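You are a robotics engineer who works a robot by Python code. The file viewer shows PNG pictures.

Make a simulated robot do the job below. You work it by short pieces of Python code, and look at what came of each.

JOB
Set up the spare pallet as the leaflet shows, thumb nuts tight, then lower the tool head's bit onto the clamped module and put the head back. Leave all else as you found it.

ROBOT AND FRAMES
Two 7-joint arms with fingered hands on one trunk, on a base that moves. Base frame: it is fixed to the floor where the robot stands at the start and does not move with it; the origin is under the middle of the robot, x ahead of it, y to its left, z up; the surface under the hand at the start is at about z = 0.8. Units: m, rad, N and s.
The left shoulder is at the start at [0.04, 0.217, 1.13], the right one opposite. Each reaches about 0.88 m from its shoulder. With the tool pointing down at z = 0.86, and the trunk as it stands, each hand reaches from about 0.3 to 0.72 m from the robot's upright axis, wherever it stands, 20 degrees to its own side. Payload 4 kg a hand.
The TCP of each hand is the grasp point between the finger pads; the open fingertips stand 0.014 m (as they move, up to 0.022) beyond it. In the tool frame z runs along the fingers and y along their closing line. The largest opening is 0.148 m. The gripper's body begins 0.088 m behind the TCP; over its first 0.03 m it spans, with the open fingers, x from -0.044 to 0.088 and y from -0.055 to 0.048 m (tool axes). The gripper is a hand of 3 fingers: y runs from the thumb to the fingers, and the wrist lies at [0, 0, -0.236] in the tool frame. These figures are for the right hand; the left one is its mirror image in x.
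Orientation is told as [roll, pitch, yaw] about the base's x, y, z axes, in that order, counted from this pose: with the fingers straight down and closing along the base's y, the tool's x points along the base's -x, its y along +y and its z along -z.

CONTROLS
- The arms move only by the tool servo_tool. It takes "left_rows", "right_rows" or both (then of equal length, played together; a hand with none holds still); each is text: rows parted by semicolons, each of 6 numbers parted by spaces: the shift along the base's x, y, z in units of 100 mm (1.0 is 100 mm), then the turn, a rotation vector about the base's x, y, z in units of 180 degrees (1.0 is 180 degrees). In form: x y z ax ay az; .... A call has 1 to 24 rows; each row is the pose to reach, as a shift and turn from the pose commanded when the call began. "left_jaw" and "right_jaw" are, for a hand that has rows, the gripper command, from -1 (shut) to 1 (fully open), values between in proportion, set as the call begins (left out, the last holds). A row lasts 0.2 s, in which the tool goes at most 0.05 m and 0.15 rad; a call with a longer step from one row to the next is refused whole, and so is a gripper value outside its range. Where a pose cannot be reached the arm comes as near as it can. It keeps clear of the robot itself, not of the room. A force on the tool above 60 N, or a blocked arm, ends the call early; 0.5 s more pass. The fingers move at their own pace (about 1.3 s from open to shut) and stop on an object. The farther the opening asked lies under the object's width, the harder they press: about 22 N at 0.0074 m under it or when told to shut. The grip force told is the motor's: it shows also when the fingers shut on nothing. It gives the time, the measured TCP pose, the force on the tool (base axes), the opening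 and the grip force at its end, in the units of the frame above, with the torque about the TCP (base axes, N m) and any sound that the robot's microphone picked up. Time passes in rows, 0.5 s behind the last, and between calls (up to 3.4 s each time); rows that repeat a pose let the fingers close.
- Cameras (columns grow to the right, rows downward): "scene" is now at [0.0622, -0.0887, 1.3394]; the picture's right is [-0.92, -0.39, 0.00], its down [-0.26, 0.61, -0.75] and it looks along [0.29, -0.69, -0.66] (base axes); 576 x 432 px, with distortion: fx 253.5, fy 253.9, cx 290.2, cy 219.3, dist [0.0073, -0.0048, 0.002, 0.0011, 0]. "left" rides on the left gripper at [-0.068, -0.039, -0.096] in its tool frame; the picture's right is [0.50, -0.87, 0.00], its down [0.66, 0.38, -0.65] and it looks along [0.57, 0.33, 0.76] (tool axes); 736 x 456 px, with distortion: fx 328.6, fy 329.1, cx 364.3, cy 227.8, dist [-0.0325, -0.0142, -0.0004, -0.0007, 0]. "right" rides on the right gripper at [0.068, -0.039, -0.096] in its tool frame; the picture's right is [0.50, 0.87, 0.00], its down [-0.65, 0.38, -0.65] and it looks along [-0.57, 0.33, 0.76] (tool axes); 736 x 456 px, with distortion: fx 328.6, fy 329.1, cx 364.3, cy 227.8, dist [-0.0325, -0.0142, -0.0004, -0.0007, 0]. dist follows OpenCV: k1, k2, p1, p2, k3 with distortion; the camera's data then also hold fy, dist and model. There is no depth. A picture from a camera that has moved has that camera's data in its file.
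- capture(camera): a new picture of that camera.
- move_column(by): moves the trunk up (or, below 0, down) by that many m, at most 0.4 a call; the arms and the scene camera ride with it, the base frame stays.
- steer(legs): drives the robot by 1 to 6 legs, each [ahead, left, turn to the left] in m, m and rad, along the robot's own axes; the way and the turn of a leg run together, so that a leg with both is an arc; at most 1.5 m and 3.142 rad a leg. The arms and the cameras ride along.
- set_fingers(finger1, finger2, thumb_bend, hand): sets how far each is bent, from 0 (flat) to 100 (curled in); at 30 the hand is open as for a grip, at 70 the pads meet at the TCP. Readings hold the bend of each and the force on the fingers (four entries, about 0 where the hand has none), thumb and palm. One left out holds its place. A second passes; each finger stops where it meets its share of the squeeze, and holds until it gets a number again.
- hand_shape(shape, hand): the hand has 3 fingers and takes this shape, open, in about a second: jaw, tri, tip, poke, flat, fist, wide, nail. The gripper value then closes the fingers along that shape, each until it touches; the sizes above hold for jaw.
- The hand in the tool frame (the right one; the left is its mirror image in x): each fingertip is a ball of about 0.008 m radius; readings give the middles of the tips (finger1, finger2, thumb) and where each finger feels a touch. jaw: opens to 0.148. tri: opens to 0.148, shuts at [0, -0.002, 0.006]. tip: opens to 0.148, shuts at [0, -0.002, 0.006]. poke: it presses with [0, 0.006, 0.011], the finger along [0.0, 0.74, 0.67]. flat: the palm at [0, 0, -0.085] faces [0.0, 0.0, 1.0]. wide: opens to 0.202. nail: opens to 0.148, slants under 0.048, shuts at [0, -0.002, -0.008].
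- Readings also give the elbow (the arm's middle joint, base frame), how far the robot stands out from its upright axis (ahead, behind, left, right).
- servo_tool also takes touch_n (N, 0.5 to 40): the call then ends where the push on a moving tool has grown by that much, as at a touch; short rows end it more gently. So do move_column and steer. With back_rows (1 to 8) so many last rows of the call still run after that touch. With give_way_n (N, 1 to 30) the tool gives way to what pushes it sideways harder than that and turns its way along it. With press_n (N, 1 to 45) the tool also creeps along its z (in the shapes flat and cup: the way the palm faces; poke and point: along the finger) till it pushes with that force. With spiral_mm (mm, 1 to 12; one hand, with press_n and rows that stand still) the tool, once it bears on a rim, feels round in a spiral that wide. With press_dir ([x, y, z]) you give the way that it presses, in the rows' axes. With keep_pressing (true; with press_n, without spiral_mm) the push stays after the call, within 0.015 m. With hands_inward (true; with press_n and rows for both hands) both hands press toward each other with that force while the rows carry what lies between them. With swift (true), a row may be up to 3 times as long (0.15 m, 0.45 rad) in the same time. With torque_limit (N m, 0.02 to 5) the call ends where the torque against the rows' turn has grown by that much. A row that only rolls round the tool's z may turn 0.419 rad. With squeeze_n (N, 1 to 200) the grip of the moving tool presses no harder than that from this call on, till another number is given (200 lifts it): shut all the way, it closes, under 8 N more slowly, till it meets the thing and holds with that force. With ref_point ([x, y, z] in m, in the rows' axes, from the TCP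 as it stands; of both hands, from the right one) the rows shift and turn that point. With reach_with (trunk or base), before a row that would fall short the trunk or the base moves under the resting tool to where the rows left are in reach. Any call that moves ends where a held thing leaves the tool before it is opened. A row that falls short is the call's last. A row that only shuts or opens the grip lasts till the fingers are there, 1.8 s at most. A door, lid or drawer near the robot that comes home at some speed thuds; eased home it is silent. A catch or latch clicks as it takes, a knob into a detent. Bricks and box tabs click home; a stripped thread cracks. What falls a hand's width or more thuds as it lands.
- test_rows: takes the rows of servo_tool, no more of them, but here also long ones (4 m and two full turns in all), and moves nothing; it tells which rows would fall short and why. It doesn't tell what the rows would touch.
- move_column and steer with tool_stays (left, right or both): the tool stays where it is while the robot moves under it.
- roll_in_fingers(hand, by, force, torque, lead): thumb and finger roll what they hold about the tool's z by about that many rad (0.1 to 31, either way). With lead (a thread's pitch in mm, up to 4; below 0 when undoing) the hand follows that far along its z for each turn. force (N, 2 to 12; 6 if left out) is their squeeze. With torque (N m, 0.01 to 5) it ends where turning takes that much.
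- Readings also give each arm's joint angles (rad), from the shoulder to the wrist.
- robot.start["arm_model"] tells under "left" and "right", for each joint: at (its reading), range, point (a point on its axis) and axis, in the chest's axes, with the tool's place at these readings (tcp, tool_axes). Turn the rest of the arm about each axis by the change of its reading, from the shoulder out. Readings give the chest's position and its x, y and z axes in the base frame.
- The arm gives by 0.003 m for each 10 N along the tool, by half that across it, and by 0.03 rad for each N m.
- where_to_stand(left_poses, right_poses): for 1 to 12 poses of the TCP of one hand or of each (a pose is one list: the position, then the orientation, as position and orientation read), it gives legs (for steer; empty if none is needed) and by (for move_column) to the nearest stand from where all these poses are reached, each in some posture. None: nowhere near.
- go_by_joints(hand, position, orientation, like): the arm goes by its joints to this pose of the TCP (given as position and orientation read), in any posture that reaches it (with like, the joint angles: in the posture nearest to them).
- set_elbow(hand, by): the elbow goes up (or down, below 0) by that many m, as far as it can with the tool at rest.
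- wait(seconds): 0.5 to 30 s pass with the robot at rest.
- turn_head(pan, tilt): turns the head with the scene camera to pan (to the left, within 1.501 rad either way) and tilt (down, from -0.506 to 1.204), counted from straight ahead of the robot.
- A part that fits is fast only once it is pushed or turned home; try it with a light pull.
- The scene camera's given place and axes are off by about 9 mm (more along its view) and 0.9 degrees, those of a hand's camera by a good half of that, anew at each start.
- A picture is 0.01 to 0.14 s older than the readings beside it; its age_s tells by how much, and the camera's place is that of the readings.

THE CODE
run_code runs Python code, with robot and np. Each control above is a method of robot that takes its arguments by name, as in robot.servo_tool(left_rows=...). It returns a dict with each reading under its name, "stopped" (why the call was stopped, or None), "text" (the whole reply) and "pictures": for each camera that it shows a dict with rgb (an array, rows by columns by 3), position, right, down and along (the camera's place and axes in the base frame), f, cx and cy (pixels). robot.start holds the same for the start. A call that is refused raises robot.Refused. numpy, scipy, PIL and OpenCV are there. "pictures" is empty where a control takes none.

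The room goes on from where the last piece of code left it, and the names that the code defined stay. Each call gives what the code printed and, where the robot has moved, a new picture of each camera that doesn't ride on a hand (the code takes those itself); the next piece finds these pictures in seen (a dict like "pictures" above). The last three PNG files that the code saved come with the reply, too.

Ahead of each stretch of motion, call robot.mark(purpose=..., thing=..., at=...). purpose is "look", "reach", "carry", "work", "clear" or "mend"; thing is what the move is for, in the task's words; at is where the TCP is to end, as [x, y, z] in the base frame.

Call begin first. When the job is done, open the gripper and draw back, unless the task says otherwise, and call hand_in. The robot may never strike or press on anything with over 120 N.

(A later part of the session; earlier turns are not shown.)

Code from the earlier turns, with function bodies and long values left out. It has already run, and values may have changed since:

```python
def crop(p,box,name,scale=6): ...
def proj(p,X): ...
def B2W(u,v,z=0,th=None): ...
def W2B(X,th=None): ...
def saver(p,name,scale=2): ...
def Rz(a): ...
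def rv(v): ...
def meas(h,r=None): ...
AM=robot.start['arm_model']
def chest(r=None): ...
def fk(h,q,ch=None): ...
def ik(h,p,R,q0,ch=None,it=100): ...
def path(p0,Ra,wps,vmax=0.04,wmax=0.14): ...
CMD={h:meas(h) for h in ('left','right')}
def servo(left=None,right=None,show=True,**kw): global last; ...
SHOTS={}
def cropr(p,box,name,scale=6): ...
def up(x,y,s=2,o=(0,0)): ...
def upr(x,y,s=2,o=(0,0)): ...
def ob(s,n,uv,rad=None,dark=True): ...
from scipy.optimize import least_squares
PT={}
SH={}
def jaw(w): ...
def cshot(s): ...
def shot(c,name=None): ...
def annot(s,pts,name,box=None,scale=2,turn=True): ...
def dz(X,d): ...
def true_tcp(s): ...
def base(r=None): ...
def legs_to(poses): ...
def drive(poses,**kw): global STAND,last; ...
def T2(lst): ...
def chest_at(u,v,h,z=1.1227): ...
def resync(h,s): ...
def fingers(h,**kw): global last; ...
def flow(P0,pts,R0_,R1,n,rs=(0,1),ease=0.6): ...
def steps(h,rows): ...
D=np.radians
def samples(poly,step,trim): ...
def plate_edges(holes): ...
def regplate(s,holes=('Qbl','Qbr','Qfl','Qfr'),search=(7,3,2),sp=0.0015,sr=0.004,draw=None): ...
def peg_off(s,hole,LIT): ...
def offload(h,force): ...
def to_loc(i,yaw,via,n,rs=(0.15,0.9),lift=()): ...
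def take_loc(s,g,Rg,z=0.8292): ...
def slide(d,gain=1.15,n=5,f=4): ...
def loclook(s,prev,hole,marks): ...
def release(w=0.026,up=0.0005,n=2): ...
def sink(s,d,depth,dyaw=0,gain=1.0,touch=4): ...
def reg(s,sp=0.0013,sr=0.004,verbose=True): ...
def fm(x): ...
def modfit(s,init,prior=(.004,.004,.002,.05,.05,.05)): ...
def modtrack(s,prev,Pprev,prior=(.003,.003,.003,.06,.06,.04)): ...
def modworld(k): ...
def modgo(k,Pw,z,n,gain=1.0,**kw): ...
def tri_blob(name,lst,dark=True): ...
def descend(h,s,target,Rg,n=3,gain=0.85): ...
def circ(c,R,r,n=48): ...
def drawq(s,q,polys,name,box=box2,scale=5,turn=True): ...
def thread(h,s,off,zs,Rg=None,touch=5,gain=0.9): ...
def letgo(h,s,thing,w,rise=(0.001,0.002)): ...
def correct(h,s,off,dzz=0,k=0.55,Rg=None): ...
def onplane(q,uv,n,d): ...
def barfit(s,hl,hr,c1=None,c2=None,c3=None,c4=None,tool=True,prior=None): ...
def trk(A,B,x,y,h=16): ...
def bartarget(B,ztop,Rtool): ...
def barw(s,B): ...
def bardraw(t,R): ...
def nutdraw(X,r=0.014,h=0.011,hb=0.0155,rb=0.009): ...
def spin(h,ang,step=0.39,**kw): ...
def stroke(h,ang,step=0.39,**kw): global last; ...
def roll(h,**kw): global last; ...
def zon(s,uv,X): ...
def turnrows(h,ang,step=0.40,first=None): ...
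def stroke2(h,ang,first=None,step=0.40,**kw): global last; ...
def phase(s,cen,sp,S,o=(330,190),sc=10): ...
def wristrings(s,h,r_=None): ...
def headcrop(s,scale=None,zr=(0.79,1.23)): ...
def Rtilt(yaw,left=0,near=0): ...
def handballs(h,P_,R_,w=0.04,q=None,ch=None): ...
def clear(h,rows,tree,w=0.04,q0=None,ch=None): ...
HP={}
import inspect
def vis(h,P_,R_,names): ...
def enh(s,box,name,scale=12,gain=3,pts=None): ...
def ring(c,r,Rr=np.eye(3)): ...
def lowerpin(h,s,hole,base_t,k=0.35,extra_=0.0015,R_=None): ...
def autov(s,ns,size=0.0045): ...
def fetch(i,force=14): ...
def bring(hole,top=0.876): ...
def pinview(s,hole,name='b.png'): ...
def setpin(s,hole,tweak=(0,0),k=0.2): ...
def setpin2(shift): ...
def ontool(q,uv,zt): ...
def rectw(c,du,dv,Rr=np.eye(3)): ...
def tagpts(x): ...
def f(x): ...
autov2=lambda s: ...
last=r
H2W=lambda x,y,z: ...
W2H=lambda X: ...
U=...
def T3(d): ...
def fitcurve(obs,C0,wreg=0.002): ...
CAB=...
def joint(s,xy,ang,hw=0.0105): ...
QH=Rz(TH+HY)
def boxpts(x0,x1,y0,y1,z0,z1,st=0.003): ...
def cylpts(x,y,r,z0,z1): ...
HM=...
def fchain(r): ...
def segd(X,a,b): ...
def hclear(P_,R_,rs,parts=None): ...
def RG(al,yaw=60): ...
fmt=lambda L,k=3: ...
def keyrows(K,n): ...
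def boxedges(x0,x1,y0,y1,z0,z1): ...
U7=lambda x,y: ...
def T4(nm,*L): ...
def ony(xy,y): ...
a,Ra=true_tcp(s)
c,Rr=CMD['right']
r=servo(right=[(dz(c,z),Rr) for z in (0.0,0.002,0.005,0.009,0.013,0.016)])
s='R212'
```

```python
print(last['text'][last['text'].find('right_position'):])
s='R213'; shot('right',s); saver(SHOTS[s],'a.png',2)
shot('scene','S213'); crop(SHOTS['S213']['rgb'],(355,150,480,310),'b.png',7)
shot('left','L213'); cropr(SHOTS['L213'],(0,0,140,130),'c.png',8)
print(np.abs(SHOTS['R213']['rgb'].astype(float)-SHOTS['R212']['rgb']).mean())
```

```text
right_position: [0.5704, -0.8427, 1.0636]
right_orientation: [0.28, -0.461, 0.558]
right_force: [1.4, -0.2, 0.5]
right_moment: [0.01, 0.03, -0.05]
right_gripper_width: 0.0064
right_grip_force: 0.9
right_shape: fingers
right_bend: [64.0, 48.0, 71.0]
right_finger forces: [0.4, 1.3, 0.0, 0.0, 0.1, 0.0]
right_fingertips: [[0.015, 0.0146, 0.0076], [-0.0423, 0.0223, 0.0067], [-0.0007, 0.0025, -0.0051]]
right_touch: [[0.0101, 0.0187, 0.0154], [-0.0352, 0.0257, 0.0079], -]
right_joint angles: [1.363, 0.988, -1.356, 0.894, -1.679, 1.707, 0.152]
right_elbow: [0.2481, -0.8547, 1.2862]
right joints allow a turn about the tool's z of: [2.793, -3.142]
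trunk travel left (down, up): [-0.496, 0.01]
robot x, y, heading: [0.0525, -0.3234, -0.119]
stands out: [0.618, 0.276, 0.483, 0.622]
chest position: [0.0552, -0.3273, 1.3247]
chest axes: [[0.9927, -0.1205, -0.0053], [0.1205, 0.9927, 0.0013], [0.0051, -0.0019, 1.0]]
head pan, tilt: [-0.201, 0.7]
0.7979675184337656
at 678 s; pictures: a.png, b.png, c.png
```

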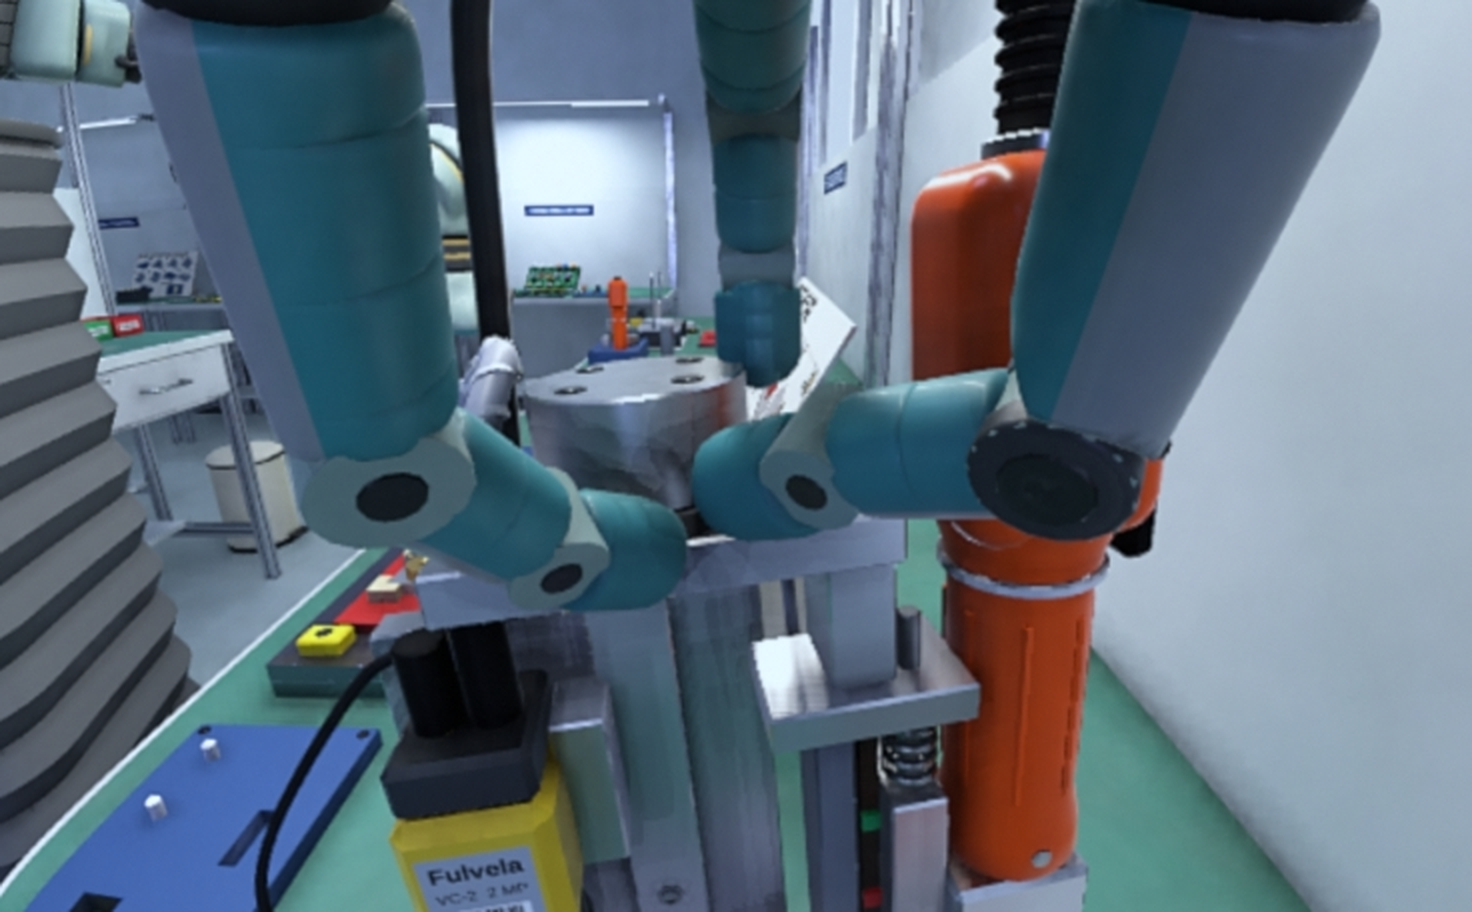

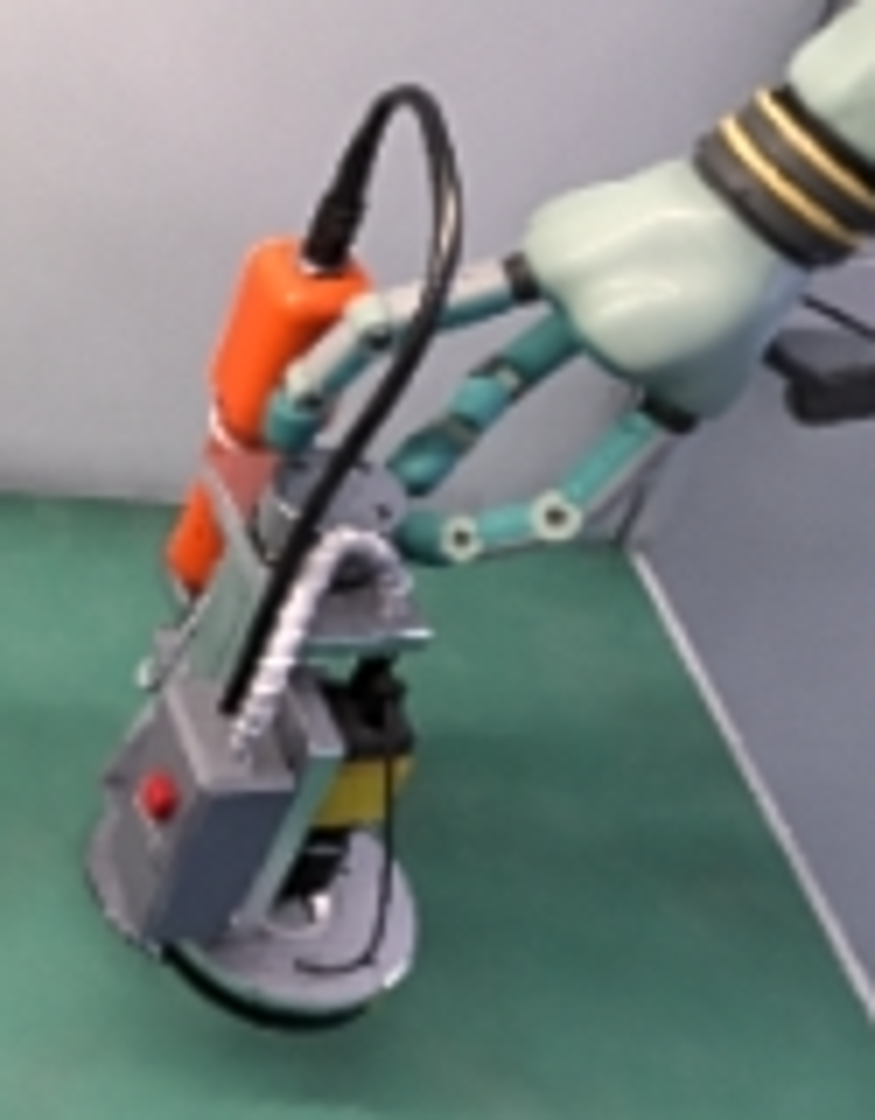

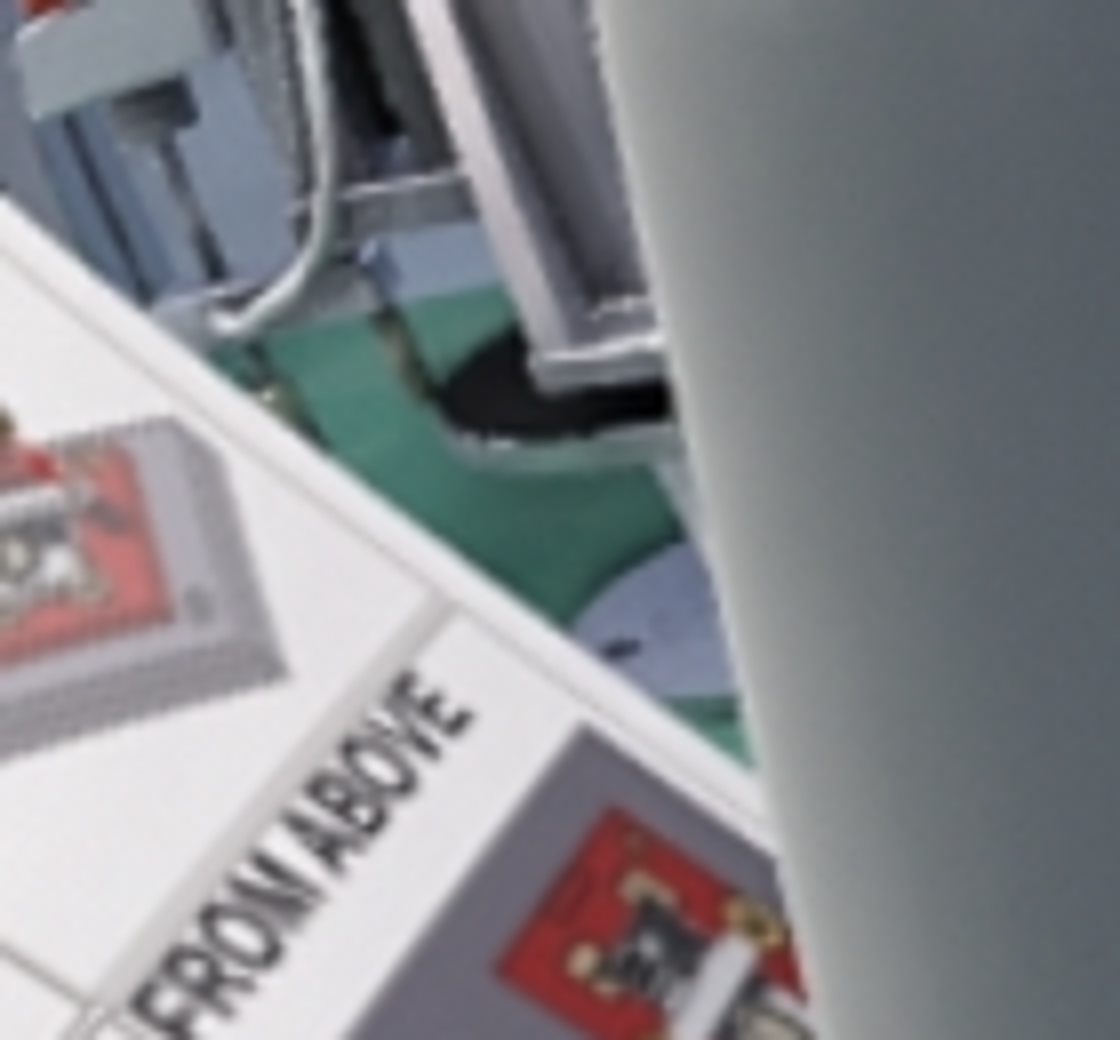

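```python
HF={n:W2H(PT[n]) for n in ('bo0','bo1','bo2','bo3','cFRt','cFRb','cBRt','cBRb','cBLt')}
def addf(n,*L):
    X,e=T2(list(L)); HF[n]=W2H(X); print(n,np.round(HF[n],4),[v.tolist() for v in e])
s='R211'; ob(s,'TGs',upr(322,600)); ob(s,'RbL',upr(361,698)); ob(s,'RfL',upr(199,697))
addf('slFR',('R208',upr(812,632)),('R209',upr(844,738)),('R210',upr(858,703)),('R207',U7(1003,668)))
addf('slBR',('R208',upr(963,630)),('R209',upr(1057,733)),('S26',U['S26'](722,1012)))
addf('screw',('R208',upr(726,764)),('R209',upr(719,878)),('R210',upr(715,869)))
addf('oscrew',('R208',upr(1002,770)),('R210',upr(1152,901)))
addf('rod',('R208',upr(920,574)),('S26',U['S26'](660,948)))
addf('conn1',('R208',upr(588,548)),('R207',U7(412,980)),('R210',upr(488,555)))
addf('button',('S206',U['S206'](68,1057)),('S194',U['S194'](97,1228)),('S50',up(272,685,1000/ (headcrop('S50')[3]-headcrop('S50')[1]),headcrop('S50')[:2])))
HF['exit']=np.array([0.0866,-0.0136,1.1155])
print(np.round(W2H(HP['button']),4))
s='R213'; SH[s]=SH['R210'].copy(); ob(s,'TGs',upr(324,633)); ob(s,'RbL',upr(363,734)); ob(s,'RfL',upr(205,730)); reg(s,sp=0.002)
def headpose(obs,x0=None,prior=None):
    "rigid move of the head about the flange top; returns function H->world, and prints"
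    o=np.array([0,0,1.0755])
    def P(x,h): return H2W(*(o+x[:3]+rv(x[3:])@(np.asarray(h)-o)))
    cams={s:cshot(s) for s,_,_ in obs}
    def f(x): return np.concatenate([(proj(cams[s],P(x,HF[n]))[0]-uv)/(0.5 if s[0]!='R' else 1.0) for s,n,uv in obs])
    sol=least_squares(f,np.zeros(6) if x0 is None else x0,x_scale=0.01,loss='soft_l1'); x=sol.x
    print('flange shift mm',np.round(x[:3]*1000,1),'rot deg',np.round(np.degrees(x[3:]),1),'res',np.round(sol.fun,1))
    return x,(lambda h:P(x,h))
obs=[('R213',n,upr(*xy)) for n,xy in dict(bo0=(590,369),bo1=(689,360),bo2=(687,380),bo3=(570,390),cFRb=(421,626),slFR=(774,722),slBR=(978,683),screw=(673,891),oscrew=(1042,858),rod=(908,611),conn1=(421,640)).items()]
x213,P213=headpose(obs)
for z in (0.86,): print('foot centre',np.round(W2H(P213([0,0,z])),4),'bit',np.round(W2H(P213(W2H(PT['bit']))),4))
annot('R213',{n:P213(h) for n,h in HF.items()},'a.png')
for s in ('S210','S213'):
    SH[s]=SH['S206'].copy()
    for n,xy in dict(RbL=(58,833),RbR=(291,857),RfL=(59,1012),RfR=(323,1041)).items(): pass
annot('S213',{**{n:P213(HF[n]) for n in ('exit','button','cFRt','bo2')},'cab':np.array([P213(W2H(p)) for p in CAB])},'b.png',box=(355,150,480,310),scale=7,turn=False)
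```

```text
slFR [ 0.0199 -0.0284  1.0015] [[0.0, -0.2], [-0.2, -0.7], [-1.3, 1.5], [0.6, -0.7]]
slBR [ 0.0709 -0.0245  0.9972] [[-1.6, -2.3], [-0.0, -2.7], [-0.6, -0.9]]
screw [-0.0109  0.0031  0.9175] [[-0.1, 0.1], [-0.5, 1.0], [0.6, -1.4]]
oscrew [ 0.087  -0.0306  0.9465] [[-0.4, 0.6], [0.7, -1.0]]
rod [ 0.0549 -0.0217  1.0175] [[0.1, -1.2], [-0.0, -0.3]]
conn1 [-0.0535 -0.0142  1.0249] [[0.2, -0.2], [-1.0, 2.0], [2.3, -0.2]]
button [-0.0621  0.0629  0.9708] [[0.1, 0.2], [-0.4, 0.9], [-0.2, -1.1]]
[-0.0585  0.0602  0.9701]
R213 shift [-0.3 -1.1 -0.6 -1.1  0.2  0. ] res {'TGs': [-0.1, 0.4], 'RbL': [0.1, -0.3], 'RfL': [-0.0, -0.1]} tcp [ 0.8598 -0.5455  1.0627]
flange shift mm [-23.8   8.8   3.7] rot deg [-0.9 -4.9  7.6] res [ 0.4 -0.3  0.3  0.2  0.1  0.6  0.3 -0.3 -4.5  0.9  2.5  1.2 -1.  -1.7  0.7 -0.3 -0.1  2.3 -1.  -2.6  0.1 -0.6]
foot centre [-0.0052  0.0067  0.8645] bit [0.0849 0.0037 0.8355]
at 678 s; pictures: a.png, b.png
```

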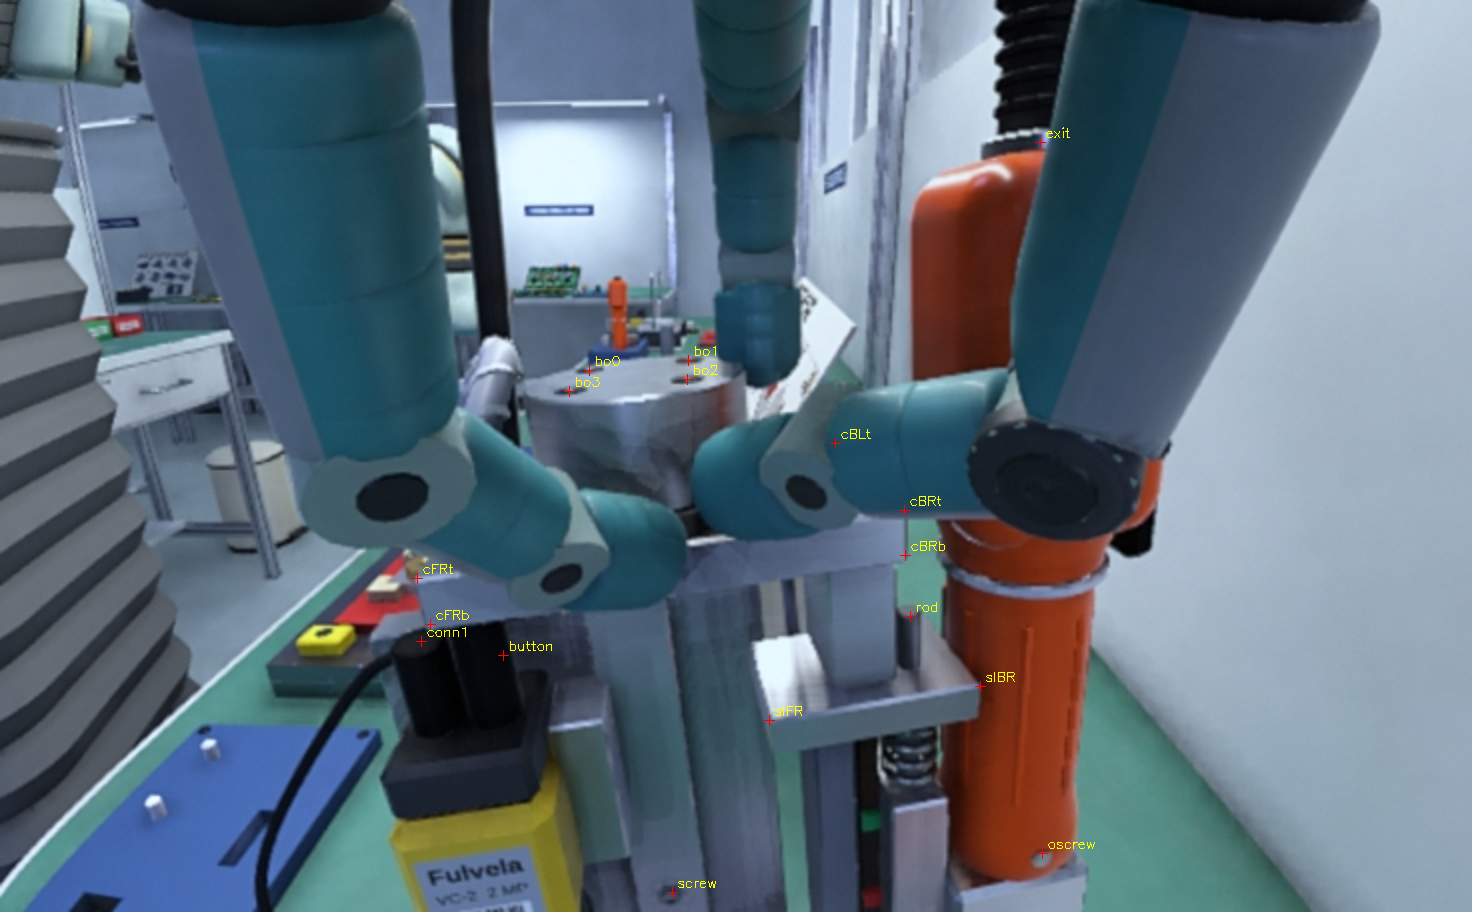

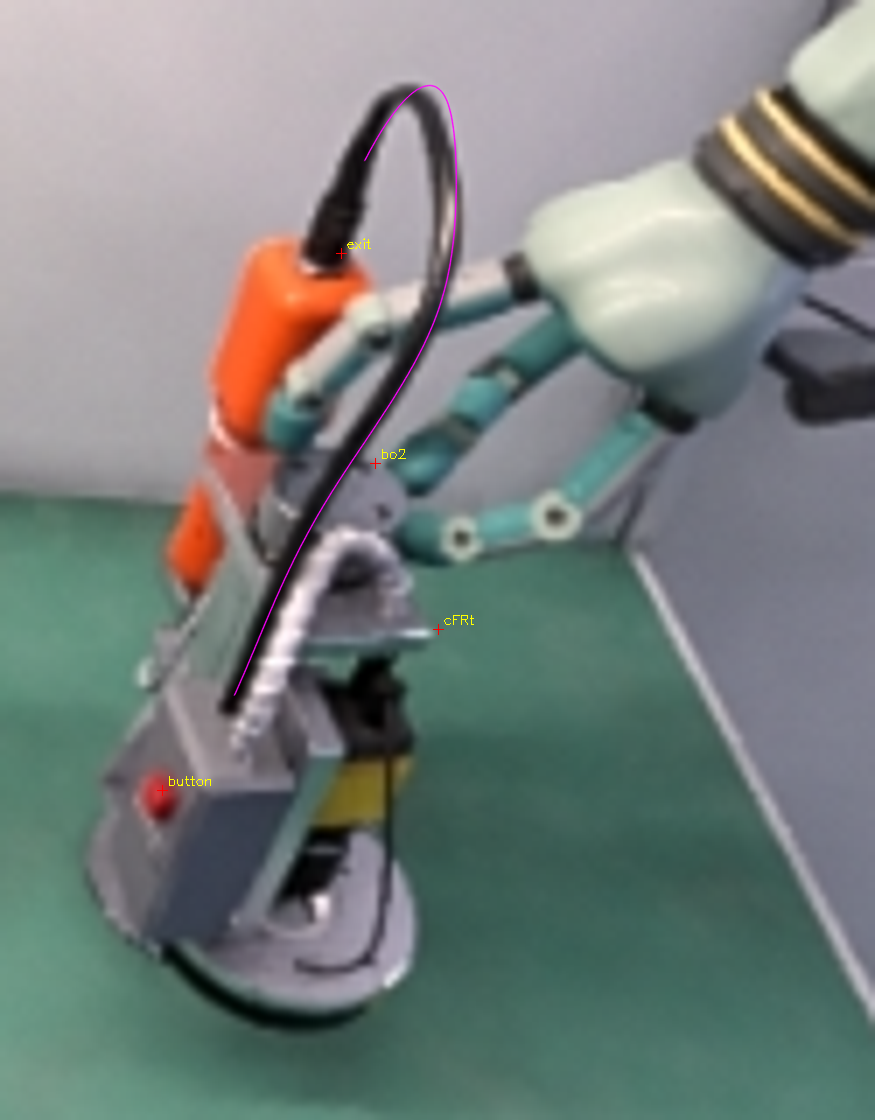

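```python
t=robot.test_rows(right_rows='0 0 0 0 0 0')['text']; print(t)
p,R_=meas('right'); print([np.round(p+R_@np.array(x),4).tolist() for x in last['right_fingertips']])
print([np.round(W2H(p+R_@np.array(x)),4).tolist() for x in last['right_fingertips']])
print(W2B(CMD['right'][0]),W2B(p))
print([ (k) for k in last.keys()])
```

```text
every row is in reach
right fingertips at the last pose, as now bent (base frame): [[0.55, -0.834, 1.046], [0.588, -0.801, 1.073], [0.565, -0.841, 1.06]]
[[0.5517, -0.8354, 1.054], [0.5903, -0.8028, 1.0822], [0.5683, -0.8428, 1.0689]]
[[-0.0179, -0.0249, 1.054], [0.0041, 0.0206, 1.0822], [0.0003, -0.0249, 1.0689]]
[ 0.8565 -0.5414  1.0545] [ 0.8596 -0.5446  1.0636]
['stopped', 'text', 'clock', 'left_position', 'left_orientation', 'left_force', 'left_moment', 'left_gripper_width', 'left_grip_force', 'left_shape', 'left_bend', 'left_finger forces', 'left_fingertips', 'left_joint angles', 'left_elbow', 'right_position', 'right_orientation', 'right_force', 'right_moment', 'right_gripper_width', 'right_grip_force', 'right_shape', 'right_bend', 'right_finger forces', 'right_fingertips', 'right_touch', 'right_joint angles', 'right_elbow', "right joints allow a turn about the tool's z of", 'trunk travel left (down, up)', 'robot x, y, heading', 'stands out', 'chest position', 'chest axes', 'head pan, tilt', 'pictures']
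at 678 s; pictures: scene
```

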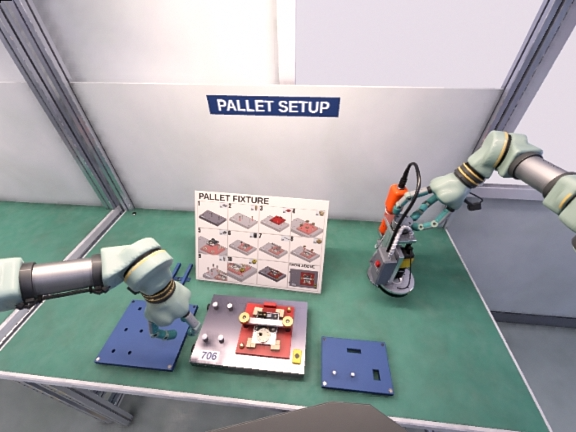

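```python
c,Rr=CMD['right']; dlt=QH@np.array([0.027,-0.004,0.003])
robot.mark(purpose='mend',thing='tool head',at=list(map(float,c+dlt)))
ts=np.linspace(0,1,11)[1:]; es=0.4*ts+0.6*(3*ts**2-2*ts**3)
r=servo(right=[(c+dlt*e,Rr) for e in es])
print(r['right_fingertips'],r.get('right_touch'))
s='R214'; shot('right',s); saver(SHOTS[s],'a.png',2)
shot('scene','S214'); crop(SHOTS['S214']['rgb'],(355,150,480,310),'b.png',7)
shot('left','L214'); cropr(SHOTS['L214'],(0,0,140,130),'c.png',8)
```

```text
right B=[ 0.8831 -0.5506  1.0633] rpy=[ 0.283 -0.456  0.972] F=[ 1.4 -1.7 -0.9] M=[ 0.01 -0.05 -0.01] w=0.0252 g=0.3 ff=[1.8, 0.0, 0.0, 0.1, 0.1, 0.1] q=[ 1.41  0.86 -1.4   0.61 -1.7   1.8  -0.04]
  t=680.0 stopped=stopped in row 10 (right hand): the held thing left the tool; the commanded pose is now the measured one right joints allow a turn about the tool's z of: [2.967, -2.967] | stopped in row 10 (right hand): the held thing left the tool; the commanded pose is now the measured one
[[0.0013, 0.0239, -0.0001], [-0.0359, 0.0219, 0.0074], [0.0003, -0.0158, 0.0061]] [[-0.0044, 0.0276, 0.0072], None, None]
at 680 s; pictures: scene, a.png, b.png, c.png
```

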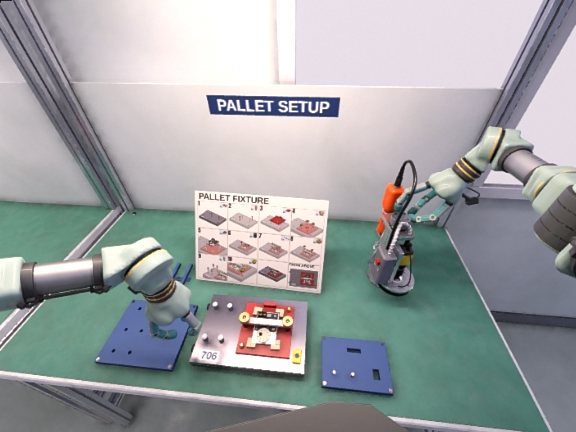

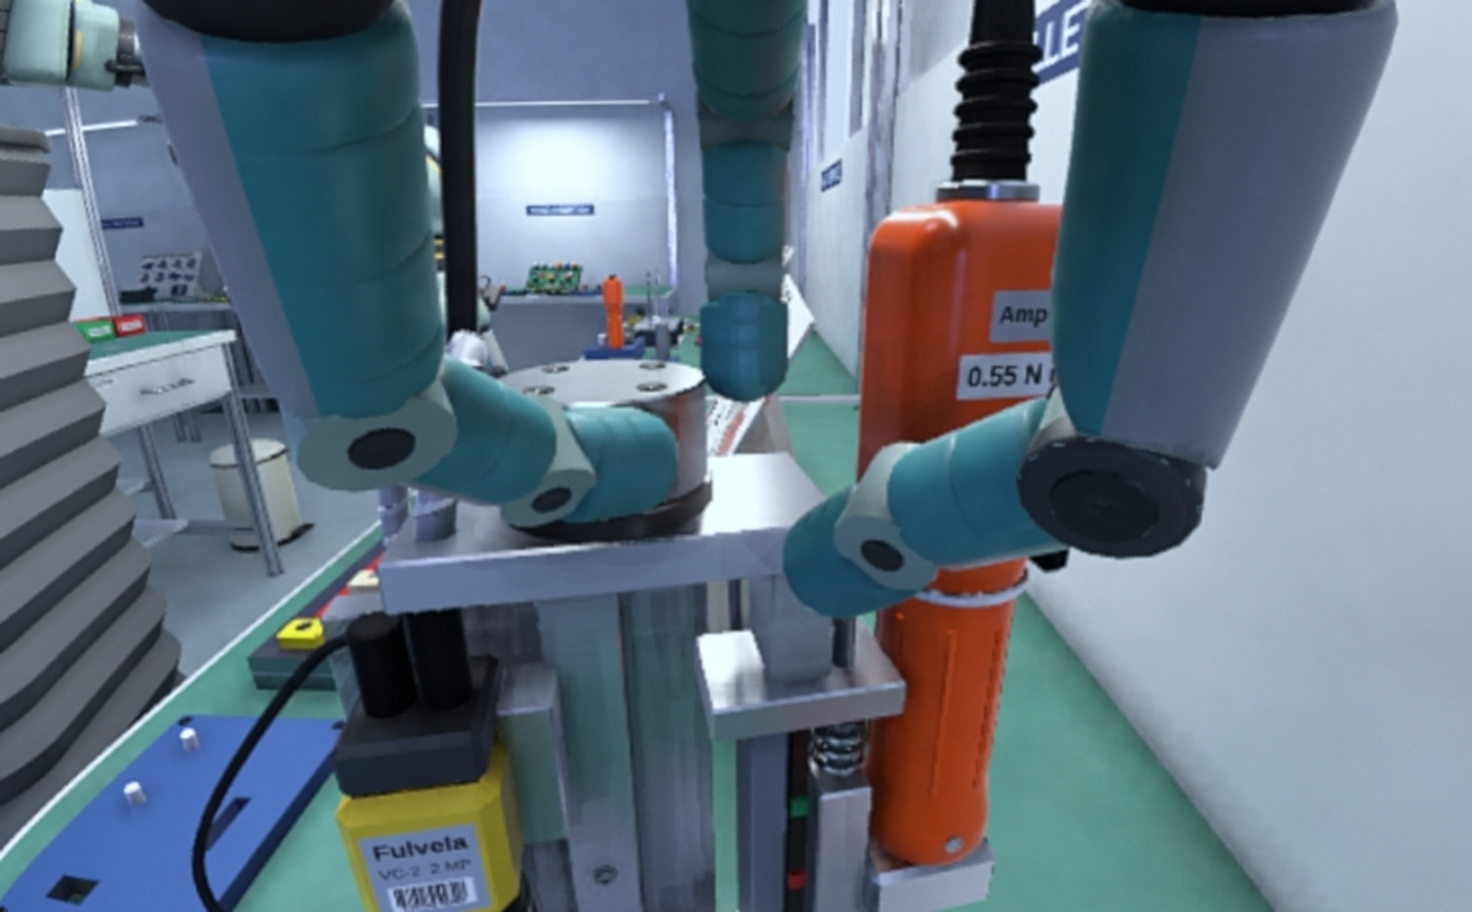

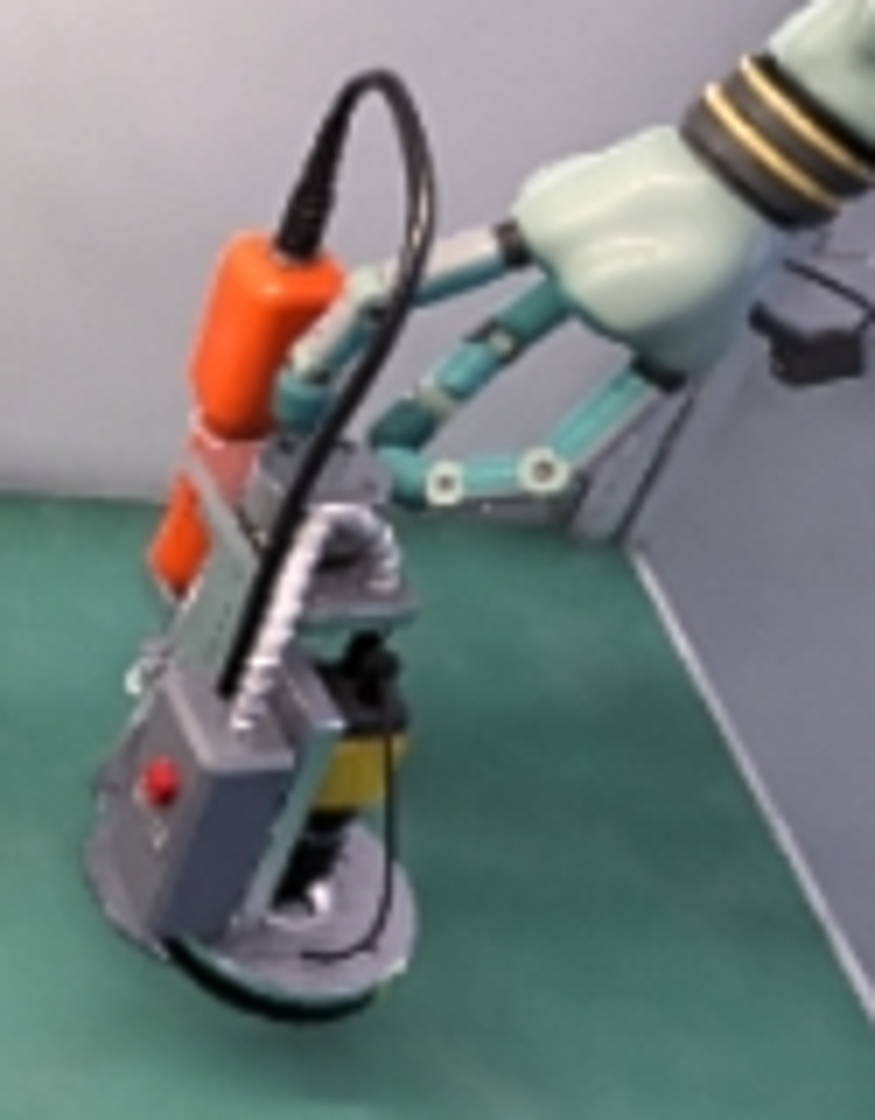

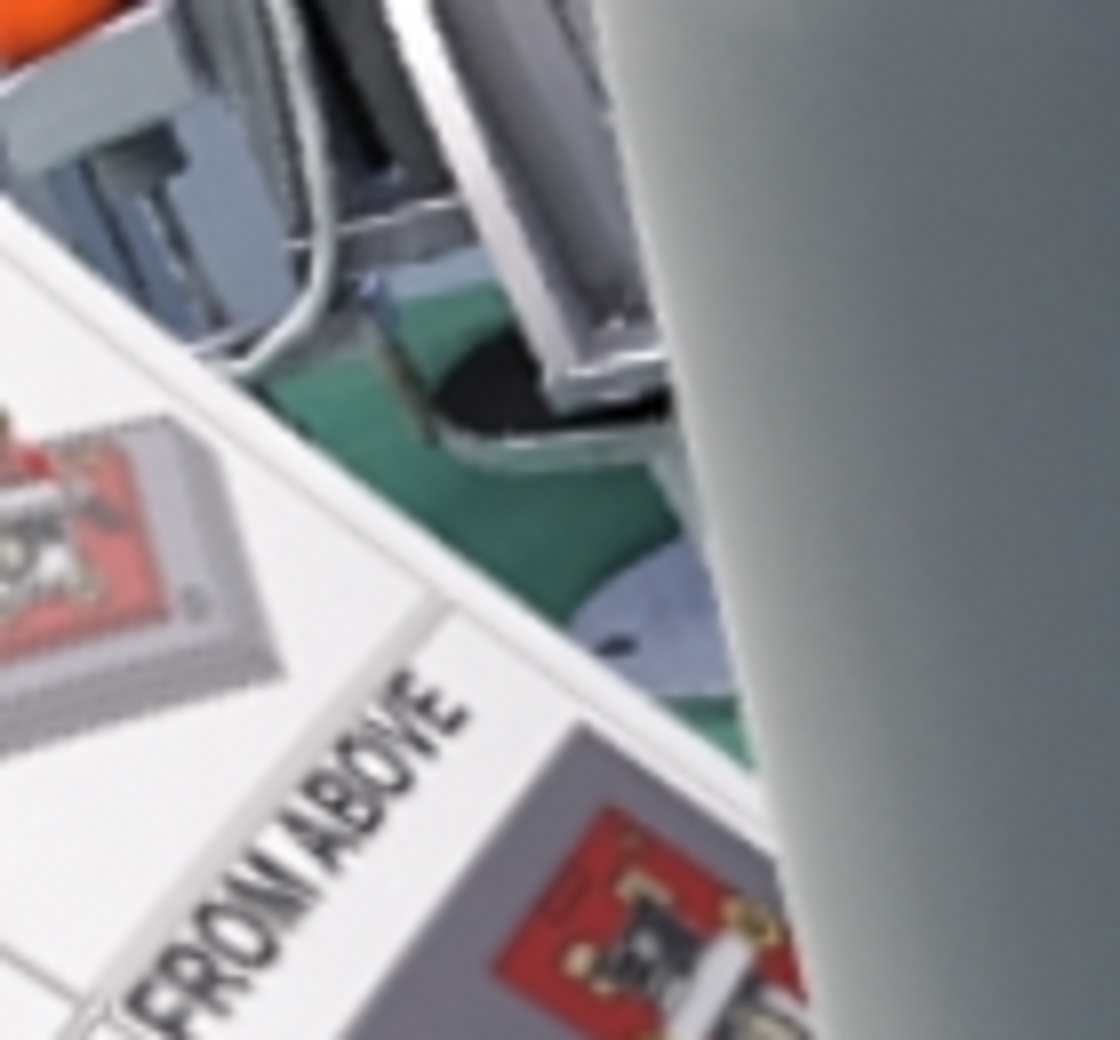

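```python
s='R214'; SH[s]=SH['R213'].copy(); ob(s,'TGs',upr(303,626)); ob(s,'RfL',upr(184,721)); ob(s,'RbL',upr(338,725)); reg(s,sp=0.002)
HF['slBR']=np.array([0.0689,-0.0280,1.0011])
for s in ('S213','S214'): SH[s]=SH['S206'].copy()
u7=lambda x,y:up(x,y,7,(355,150))
obs=[('R214',n,upr(*xy)) for n,xy in dict(bo0=(555,369),bo1=(653,366),bo2=(652,387),bo3=(538,391),cFRt=(381,568),cFRb=(385,613),cBLt=(786,453),slFR=(713,714),slBR=(904,682),screw=(605,875),oscrew=(954,844),conn1=(375,625),exit=(989,199)).items()]
obs+=[('S214','button',u7(160,782)),('S214','exit',u7(300,255)),('S214','cFRt',u7(413,607))]
x214,P214=headpose(obs)
print('foot centre',np.round(W2H(P214([0,0,0.86])),4))
a,Ra=true_tcp('R214'); print(np.round(W2H(a),4),[np.round(W2H(a+Ra@np.array(x)),4).tolist() for x in last['right_fingertips']],last['right_bend'])
```

```text
R214 shift [ 0.2  0.1 -0.6 -0.2 -0.1 -2.5] res {'TGs': [-0.1, 0.2], 'RfL': [-0.2, 0.1], 'RbL': [0.3, -0.3]} tcp [ 0.8821 -0.5504  1.0616]
flange shift mm [-10.5  10.2   0.1] rot deg [-0.1 -0.1 11.3] res [-0.4 -1.   0.3 -0.9  0.1 -0.9 -0.2 -0.9  0.6  1.4 -2.1  1.3  0.1 -0.4  1.5  1.1 -0.4 -1.1  0.1  0.1  0.4  0.6 -0.5 -0.5  0.1  2.   2.5  0.5  1.6 -1.6  5.1
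 -0.9]
foot centre [-0.0102  0.0098  0.8601]
[ 0.0247 -0.0296  1.0616] [[0.0034, -0.0202, 1.0671], [0.0237, 0.0105, 1.0765], [0.0383, -0.0335, 1.0522]] [69.0, 51.0, 66.0]
at 680 s; pictures: none, as the robot has not moved
```

```python
HX=np.array([-0.0103,0.0100]); HYAW=D(11.3)
def hp(X0,yaw):
    "pose of the head (origin under the flange axis, z offset) -> point and rotation makers"
    Q=Rz(yaw); return (lambda x,y,z:X0+Q@(QH@np.array([x,y,z]))),(lambda R_:Q@R_)
Pn,Rn=hp(H2W(HX[0],HX[1],0),HYAW)
RS=RG(90,180); print(np.round(QH.T@RS,2))
gl=np.array([0,-0.016,1.042])
bit_h=W2H(PT['bit']); print('bit',bit_h)
def modpose(th,lift=0.0):
    X0=PT['disc']-Rz(th)@QH@bit_h; return hp(dz(X0,lift),th)
c0,Rc0=chest(); print(W2B(c0))
def tryb(u,v,h,zc,th,verbose=False):
    ch=chest_at(u,v,h,zc); q=np.array(last['right_joint angles']); out=[]
    Po,Ro=hp(H2W(0,0,0),0); Pm,Rm=modpose(th); Pm2,_=modpose(th,0.05)
    c=fk('right',q,ch)[:2]
    for P_,R_ in ((Pn(0,-0.09,1.042),Rn(RS)),(Pn(*gl),Rn(RS)),(dz(Pn(*gl),0.085),Rn(RS)),(Pm2(*gl),Rm(RS)),(Pm(*gl),Rm(RS)),(dz(Po(*gl),0.085),RS),(Po(*gl),RS)):
        for p_,r_ in path(*c,[(P_,R_)],0.05,0.139): q,e=ik('right',p_,r_,q,ch,it=40)
        c=(P_,R_); out.append((q.copy(),e))
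        if verbose: print(np.round(q,2),round(e,4),'elbow',np.round(W2B(fk('right',q,ch)[2][3]),2))
    col=min(np.linalg.norm((Pm(x,y,0.9)-B2W(u,v,0))[:2])-r_ for x,y,r_ in ((-0.0565,-0.019,0.065),(-0.085,0.06,0.01),(-0.1,-0.03,0.01)))-0.25
    return max(e for _,e in out),min(q[3] for q,_ in out),max(q[3] for q,_ in out),col
for v in (-0.42,-0.48,-0.54):
    for h in (0.15,0.3,0.5):
        print(v,h,[np.round(tryb(0.17,v,h,1.125,th),3).tolist() for th in (0,D(20))])
```

```text
[[ 1.  0.  0.]
 [ 0.  0.  1.]
 [-0. -1.  0.]]
bit [ 0.0862 -0.0142  0.8233]
[ 0.1807 -0.2769  1.3261]
-0.42 0.15 [[0.061, 0.095, 2.214, 0.066], [0.061, 0.095, 1.971, 0.043]]
-0.42 0.3 [[0.032, 0.271, 2.331, 0.066], [0.032, 0.271, 2.101, 0.043]]
-0.42 0.5 [[0.264, 0.035, 2.488, 0.066], [1.373, 0.035, 0.19, 0.043]]
-0.48 0.15 [[0.825, 0.035, 0.043, 0.108], [0.042, 0.041, 1.83, 0.081]]
-0.48 0.3 [[0.135, 0.035, 2.17, 0.108], [0.135, 0.035, 1.964, 0.081]]
-0.48 0.5 [[0.0, 0.588, 2.328, 0.108], [0.0, 0.588, 2.137, 0.081]]
-0.54 0.15 [[0.803, 0.035, 0.077, 0.154], [0.691, 0.035, 0.077, 0.123]]
-0.54 0.3 [[0.826, 0.035, 1.07, 0.154], [0.694, 0.035, 0.19, 0.123]]
-0.54 0.5 [[0.023, 0.777, 2.145, 0.154], [0.0, 0.777, 1.976, 0.123]]
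at 680 s; pictures: none, as the robot has not moved
```

```python
WD=Pn(0.012,-0.125,1.08)
def tryb(u,v,h,zc,th,verbose=False):
    q=np.array(last['right_joint angles']); out=[]; b0=base(); c=meas('right')
    for p_,r_ in path(*c,[(WD,c[1])]): q,e=ik('right',p_,r_,q,chest())
    c=(p_,r_)
    for t in np.linspace(0,1,8)[1:]: ch=chest_at(b0[0]+t*(u-b0[0]),b0[1]+t*(v-b0[1]),b0[2]+t*(h-b0[2]),1.326+t*(zc-1.326)); q,e=ik('right',*c,q,ch)
    Po,Ro=hp(H2W(0,0,0),0); Pm,Rm=modpose(th); Pm2,_=modpose(th,0.05)
    for P_,R_ in ((Pn(0,-0.11,1.06),Rn(RG(60,120))),(Pn(0,-0.065,1.042),Rn(RS)),(Pn(*gl),Rn(RS)),(dz(Pn(*gl),0.085),Rn(RS)),(Pm2(*gl),Rm(RS)),(Pm(*gl),Rm(RS)),(dz(Po(*gl),0.085),RS),(Po(*gl),RS),(Po(0,-0.08,1.042),RS)):
        for p_,r_ in path(*c,[(P_,R_)],0.05,0.139): q,e=ik('right',p_,r_,q,ch,it=40)
        c=(P_,R_); out.append((q.copy(),e))
        if verbose: print(np.round(q,2),round(e,4),'elbow',np.round(W2B(fk('right',q,ch)[2][3]),2))
    col=min(np.linalg.norm((Pm(x,y,0.9)-B2W(u,v,0))[:2])-r_ for x,y,r_ in ((-0.0565,-0.019,0.065),(-0.085,0.06,0.01),(-0.1,-0.03,0.01)))-0.25
    return max(e for _,e in out),min(q[3] for q,_ in out),max(q[3] for q,_ in out),col
for v in (-0.46,-0.52,-0.58):
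    for h in (0.3,0.45,0.6):
        print(v,h,[np.round(tryb(0.175,v,h,1.125,th),3).tolist() for th in (D(11),)])
tryb(0.175,-0.52,0.5,1.125,D(11),True); print(AM['right']['range'])
```

```text
-0.46 0.3 [[0.135, 0.035, 2.143, 0.073]]
-0.46 0.45 [[0.973, 0.035, 1.191, 0.073]]
-0.46 0.6 [[0.0, 0.818, 2.388, 0.073]]
-0.52 0.3 [[0.196, 0.035, 1.978, 0.116]]
-0.52 0.45 [[0.0, 0.795, 2.104, 0.116]]
-0.52 0.6 [[0.0, 0.975, 2.229, 0.116]]
-0.58 0.3 [[0.0, 0.579, 1.783, 0.163]]
-0.58 0.45 [[0.0, 0.886, 1.915, 0.163]]
-0.58 0.6 [[0.511, 0.035, 2.045, 0.163]]
[ 1.73  1.08 -1.67  0.87 -1.08  1.86 -1.  ] 0.0 elbow [ 0.63 -0.87  1.16]
[ 1.27  1.06 -1.33  0.88 -0.62  1.75 -2.21] 0.0 elbow [ 0.63 -0.86  1.07]
[ 1.26  1.04 -1.31  1.02 -0.55  1.54 -2.11] 0.0 elbow [ 0.63 -0.86  1.07]
[ 1.43  1.07 -1.31  1.07 -0.59  1.52 -1.92] 0.0 elbow [ 0.64 -0.86  1.11]
[ 1.69  0.51 -1.73  2.15 -0.19 -0.46 -1.08] 0.0 elbow [ 0.68 -0.66  1.16]
[ 1.54  0.51 -1.72  2.13 -0.3  -0.46 -1.11] 0.0 elbow [ 0.68 -0.66  1.11]
[ 1.22  1.17 -1.04  1.31 -0.61  1.16 -1.68] 0.0001 elbow [ 0.61 -0.9   1.09]
[ 1.03  1.15 -1.02  1.27 -0.53  1.17 -1.91] 0.0 elbow [ 0.61 -0.9   1.05]
[ 1.    1.23 -1.01  1.19 -0.53  1.36 -2.01] 0.0 elbow [ 0.59 -0.92  1.06]
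[[-1.15192, 2.96706], [-0.40143, 2.56563], [-2.56563, 2.56563], [0.03491, 2.51327], [-2.86234, 2.86234], [-2.86234, 2.86234], [-3.00197, 3.00197]]
at 680 s; pictures: none, as the robot has not moved
```

```python
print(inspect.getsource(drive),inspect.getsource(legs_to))
tryb(0.172,-0.52,0.5,1.125,D(40),True)
HM0={k:(v[0].copy(),v[1]) for k,v in HM.items()}
def sethead(Pf):
    for k,(X,r_) in HM0.items():
        h_=W2H(X); o=Pf(0,0,0); A=np.array([Pf(1,0,0)-o,Pf(0,1,0)-o,Pf(0,0,1)-o]); HM[k]=(o+h_@A,r_)
sethead(Pn)
resync('right','R214'); c,Rr=CMD['right']
rows=flow(c,[c+QH@[0,-0.006,0.009],c+QH@[-0.001,-0.025,0.018],c+QH@[-0.004,-0.06,0.021],WD],Rr,Rr,8,ease=0.8)
print(steps('right',rows))
for p_,r_ in path(c,Rr,rows,0.008): print(np.round(W2H(p_),3),fmt(hclear(p_,r_,[0.048]*3),2))
```

```text
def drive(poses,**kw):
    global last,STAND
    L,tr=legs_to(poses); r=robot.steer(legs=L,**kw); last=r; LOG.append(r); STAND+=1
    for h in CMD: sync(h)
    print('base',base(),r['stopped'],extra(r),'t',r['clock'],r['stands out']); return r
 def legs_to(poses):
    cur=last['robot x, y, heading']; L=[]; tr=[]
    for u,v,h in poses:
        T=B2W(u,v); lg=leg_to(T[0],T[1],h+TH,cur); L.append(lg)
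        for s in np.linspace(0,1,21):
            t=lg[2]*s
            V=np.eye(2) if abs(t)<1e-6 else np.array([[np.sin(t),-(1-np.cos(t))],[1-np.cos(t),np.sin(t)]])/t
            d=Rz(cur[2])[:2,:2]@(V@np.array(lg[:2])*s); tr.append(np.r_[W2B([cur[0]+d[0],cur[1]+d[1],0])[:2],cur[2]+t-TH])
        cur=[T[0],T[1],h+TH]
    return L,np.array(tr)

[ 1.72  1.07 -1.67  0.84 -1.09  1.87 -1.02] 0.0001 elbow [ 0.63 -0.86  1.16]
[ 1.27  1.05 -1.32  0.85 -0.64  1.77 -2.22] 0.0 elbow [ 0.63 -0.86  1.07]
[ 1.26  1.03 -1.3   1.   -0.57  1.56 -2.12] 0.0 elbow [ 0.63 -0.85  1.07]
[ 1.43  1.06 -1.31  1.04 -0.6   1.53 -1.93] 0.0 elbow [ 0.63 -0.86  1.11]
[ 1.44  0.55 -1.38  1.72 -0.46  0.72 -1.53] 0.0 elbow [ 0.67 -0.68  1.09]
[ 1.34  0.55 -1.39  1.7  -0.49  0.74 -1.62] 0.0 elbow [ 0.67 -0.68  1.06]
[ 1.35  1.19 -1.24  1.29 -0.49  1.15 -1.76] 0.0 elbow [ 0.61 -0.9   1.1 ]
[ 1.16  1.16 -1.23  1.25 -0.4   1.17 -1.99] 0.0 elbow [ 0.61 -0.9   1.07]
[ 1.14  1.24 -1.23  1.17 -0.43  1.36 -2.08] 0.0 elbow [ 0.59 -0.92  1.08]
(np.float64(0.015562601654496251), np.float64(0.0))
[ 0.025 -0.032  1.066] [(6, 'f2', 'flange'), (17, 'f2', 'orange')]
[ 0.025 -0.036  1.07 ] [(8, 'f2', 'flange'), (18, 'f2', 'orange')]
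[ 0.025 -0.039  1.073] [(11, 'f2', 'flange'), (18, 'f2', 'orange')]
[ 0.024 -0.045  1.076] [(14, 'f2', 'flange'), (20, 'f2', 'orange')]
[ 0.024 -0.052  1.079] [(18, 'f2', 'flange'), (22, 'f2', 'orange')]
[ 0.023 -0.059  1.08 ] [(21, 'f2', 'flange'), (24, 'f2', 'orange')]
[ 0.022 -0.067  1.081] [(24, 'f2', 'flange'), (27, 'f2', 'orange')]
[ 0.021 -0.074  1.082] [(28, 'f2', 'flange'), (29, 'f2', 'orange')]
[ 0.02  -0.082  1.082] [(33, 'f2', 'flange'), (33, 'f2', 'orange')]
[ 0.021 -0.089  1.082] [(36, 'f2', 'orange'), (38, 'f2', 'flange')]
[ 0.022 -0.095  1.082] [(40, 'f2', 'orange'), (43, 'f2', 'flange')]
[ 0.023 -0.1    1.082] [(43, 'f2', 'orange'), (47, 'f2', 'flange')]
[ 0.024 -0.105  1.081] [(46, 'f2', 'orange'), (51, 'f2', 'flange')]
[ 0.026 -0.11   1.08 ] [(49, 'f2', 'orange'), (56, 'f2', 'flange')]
at 680 s; pictures: none, as the robot has not moved
```

```python
robot.mark(purpose='mend',thing='tool head',at=list(map(float,WD)))
r=servo(right=rows,right_jaw=jaw(0.084)); print(r['right_shape'],r['right_fingertips'])
s='R215'; shot('right',s); SH[s]=SH['R214'].copy()
annot(s,{**{n:Pn(*h) for n,h in HF.items()},**{n:PT[n] for n in ('TGs','RfL','RbL','RbR','RfR')}},'a.png')
shot('scene','S215'); crop(SHOTS['S215']['rgb'],(355,150,480,310),'b.png',7)
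```

```text
right B=[ 0.8788 -0.6031  1.0851] rpy=[ 0.283 -0.456  0.97 ] F=[ 0.3  0.3 -0.2] M=[ 0.01 -0.02  0.  ] w=0.0837 g=0.0 ff=[0.1, 0.1, 0.0, 0.1, 0.0, 0.1] q=[ 1.5   0.76 -1.5   0.16 -1.78  2.05 -0.45]
  t=681.7 stopped=None right hand out of reach, approached as far as the arm can: row 6 (row 6: the arm is stretched; short by 0.013 m and 0.0 rad) | right joints allow a turn about the tool's z of: [3.491, -2.618]
jaw [[0.0433, 0.0247, 0.0064], [-0.0426, 0.0252, 0.0058], [-0.0001, -0.0502, 0.0055]]
at 682 s; pictures: scene, a.png, b.png
```

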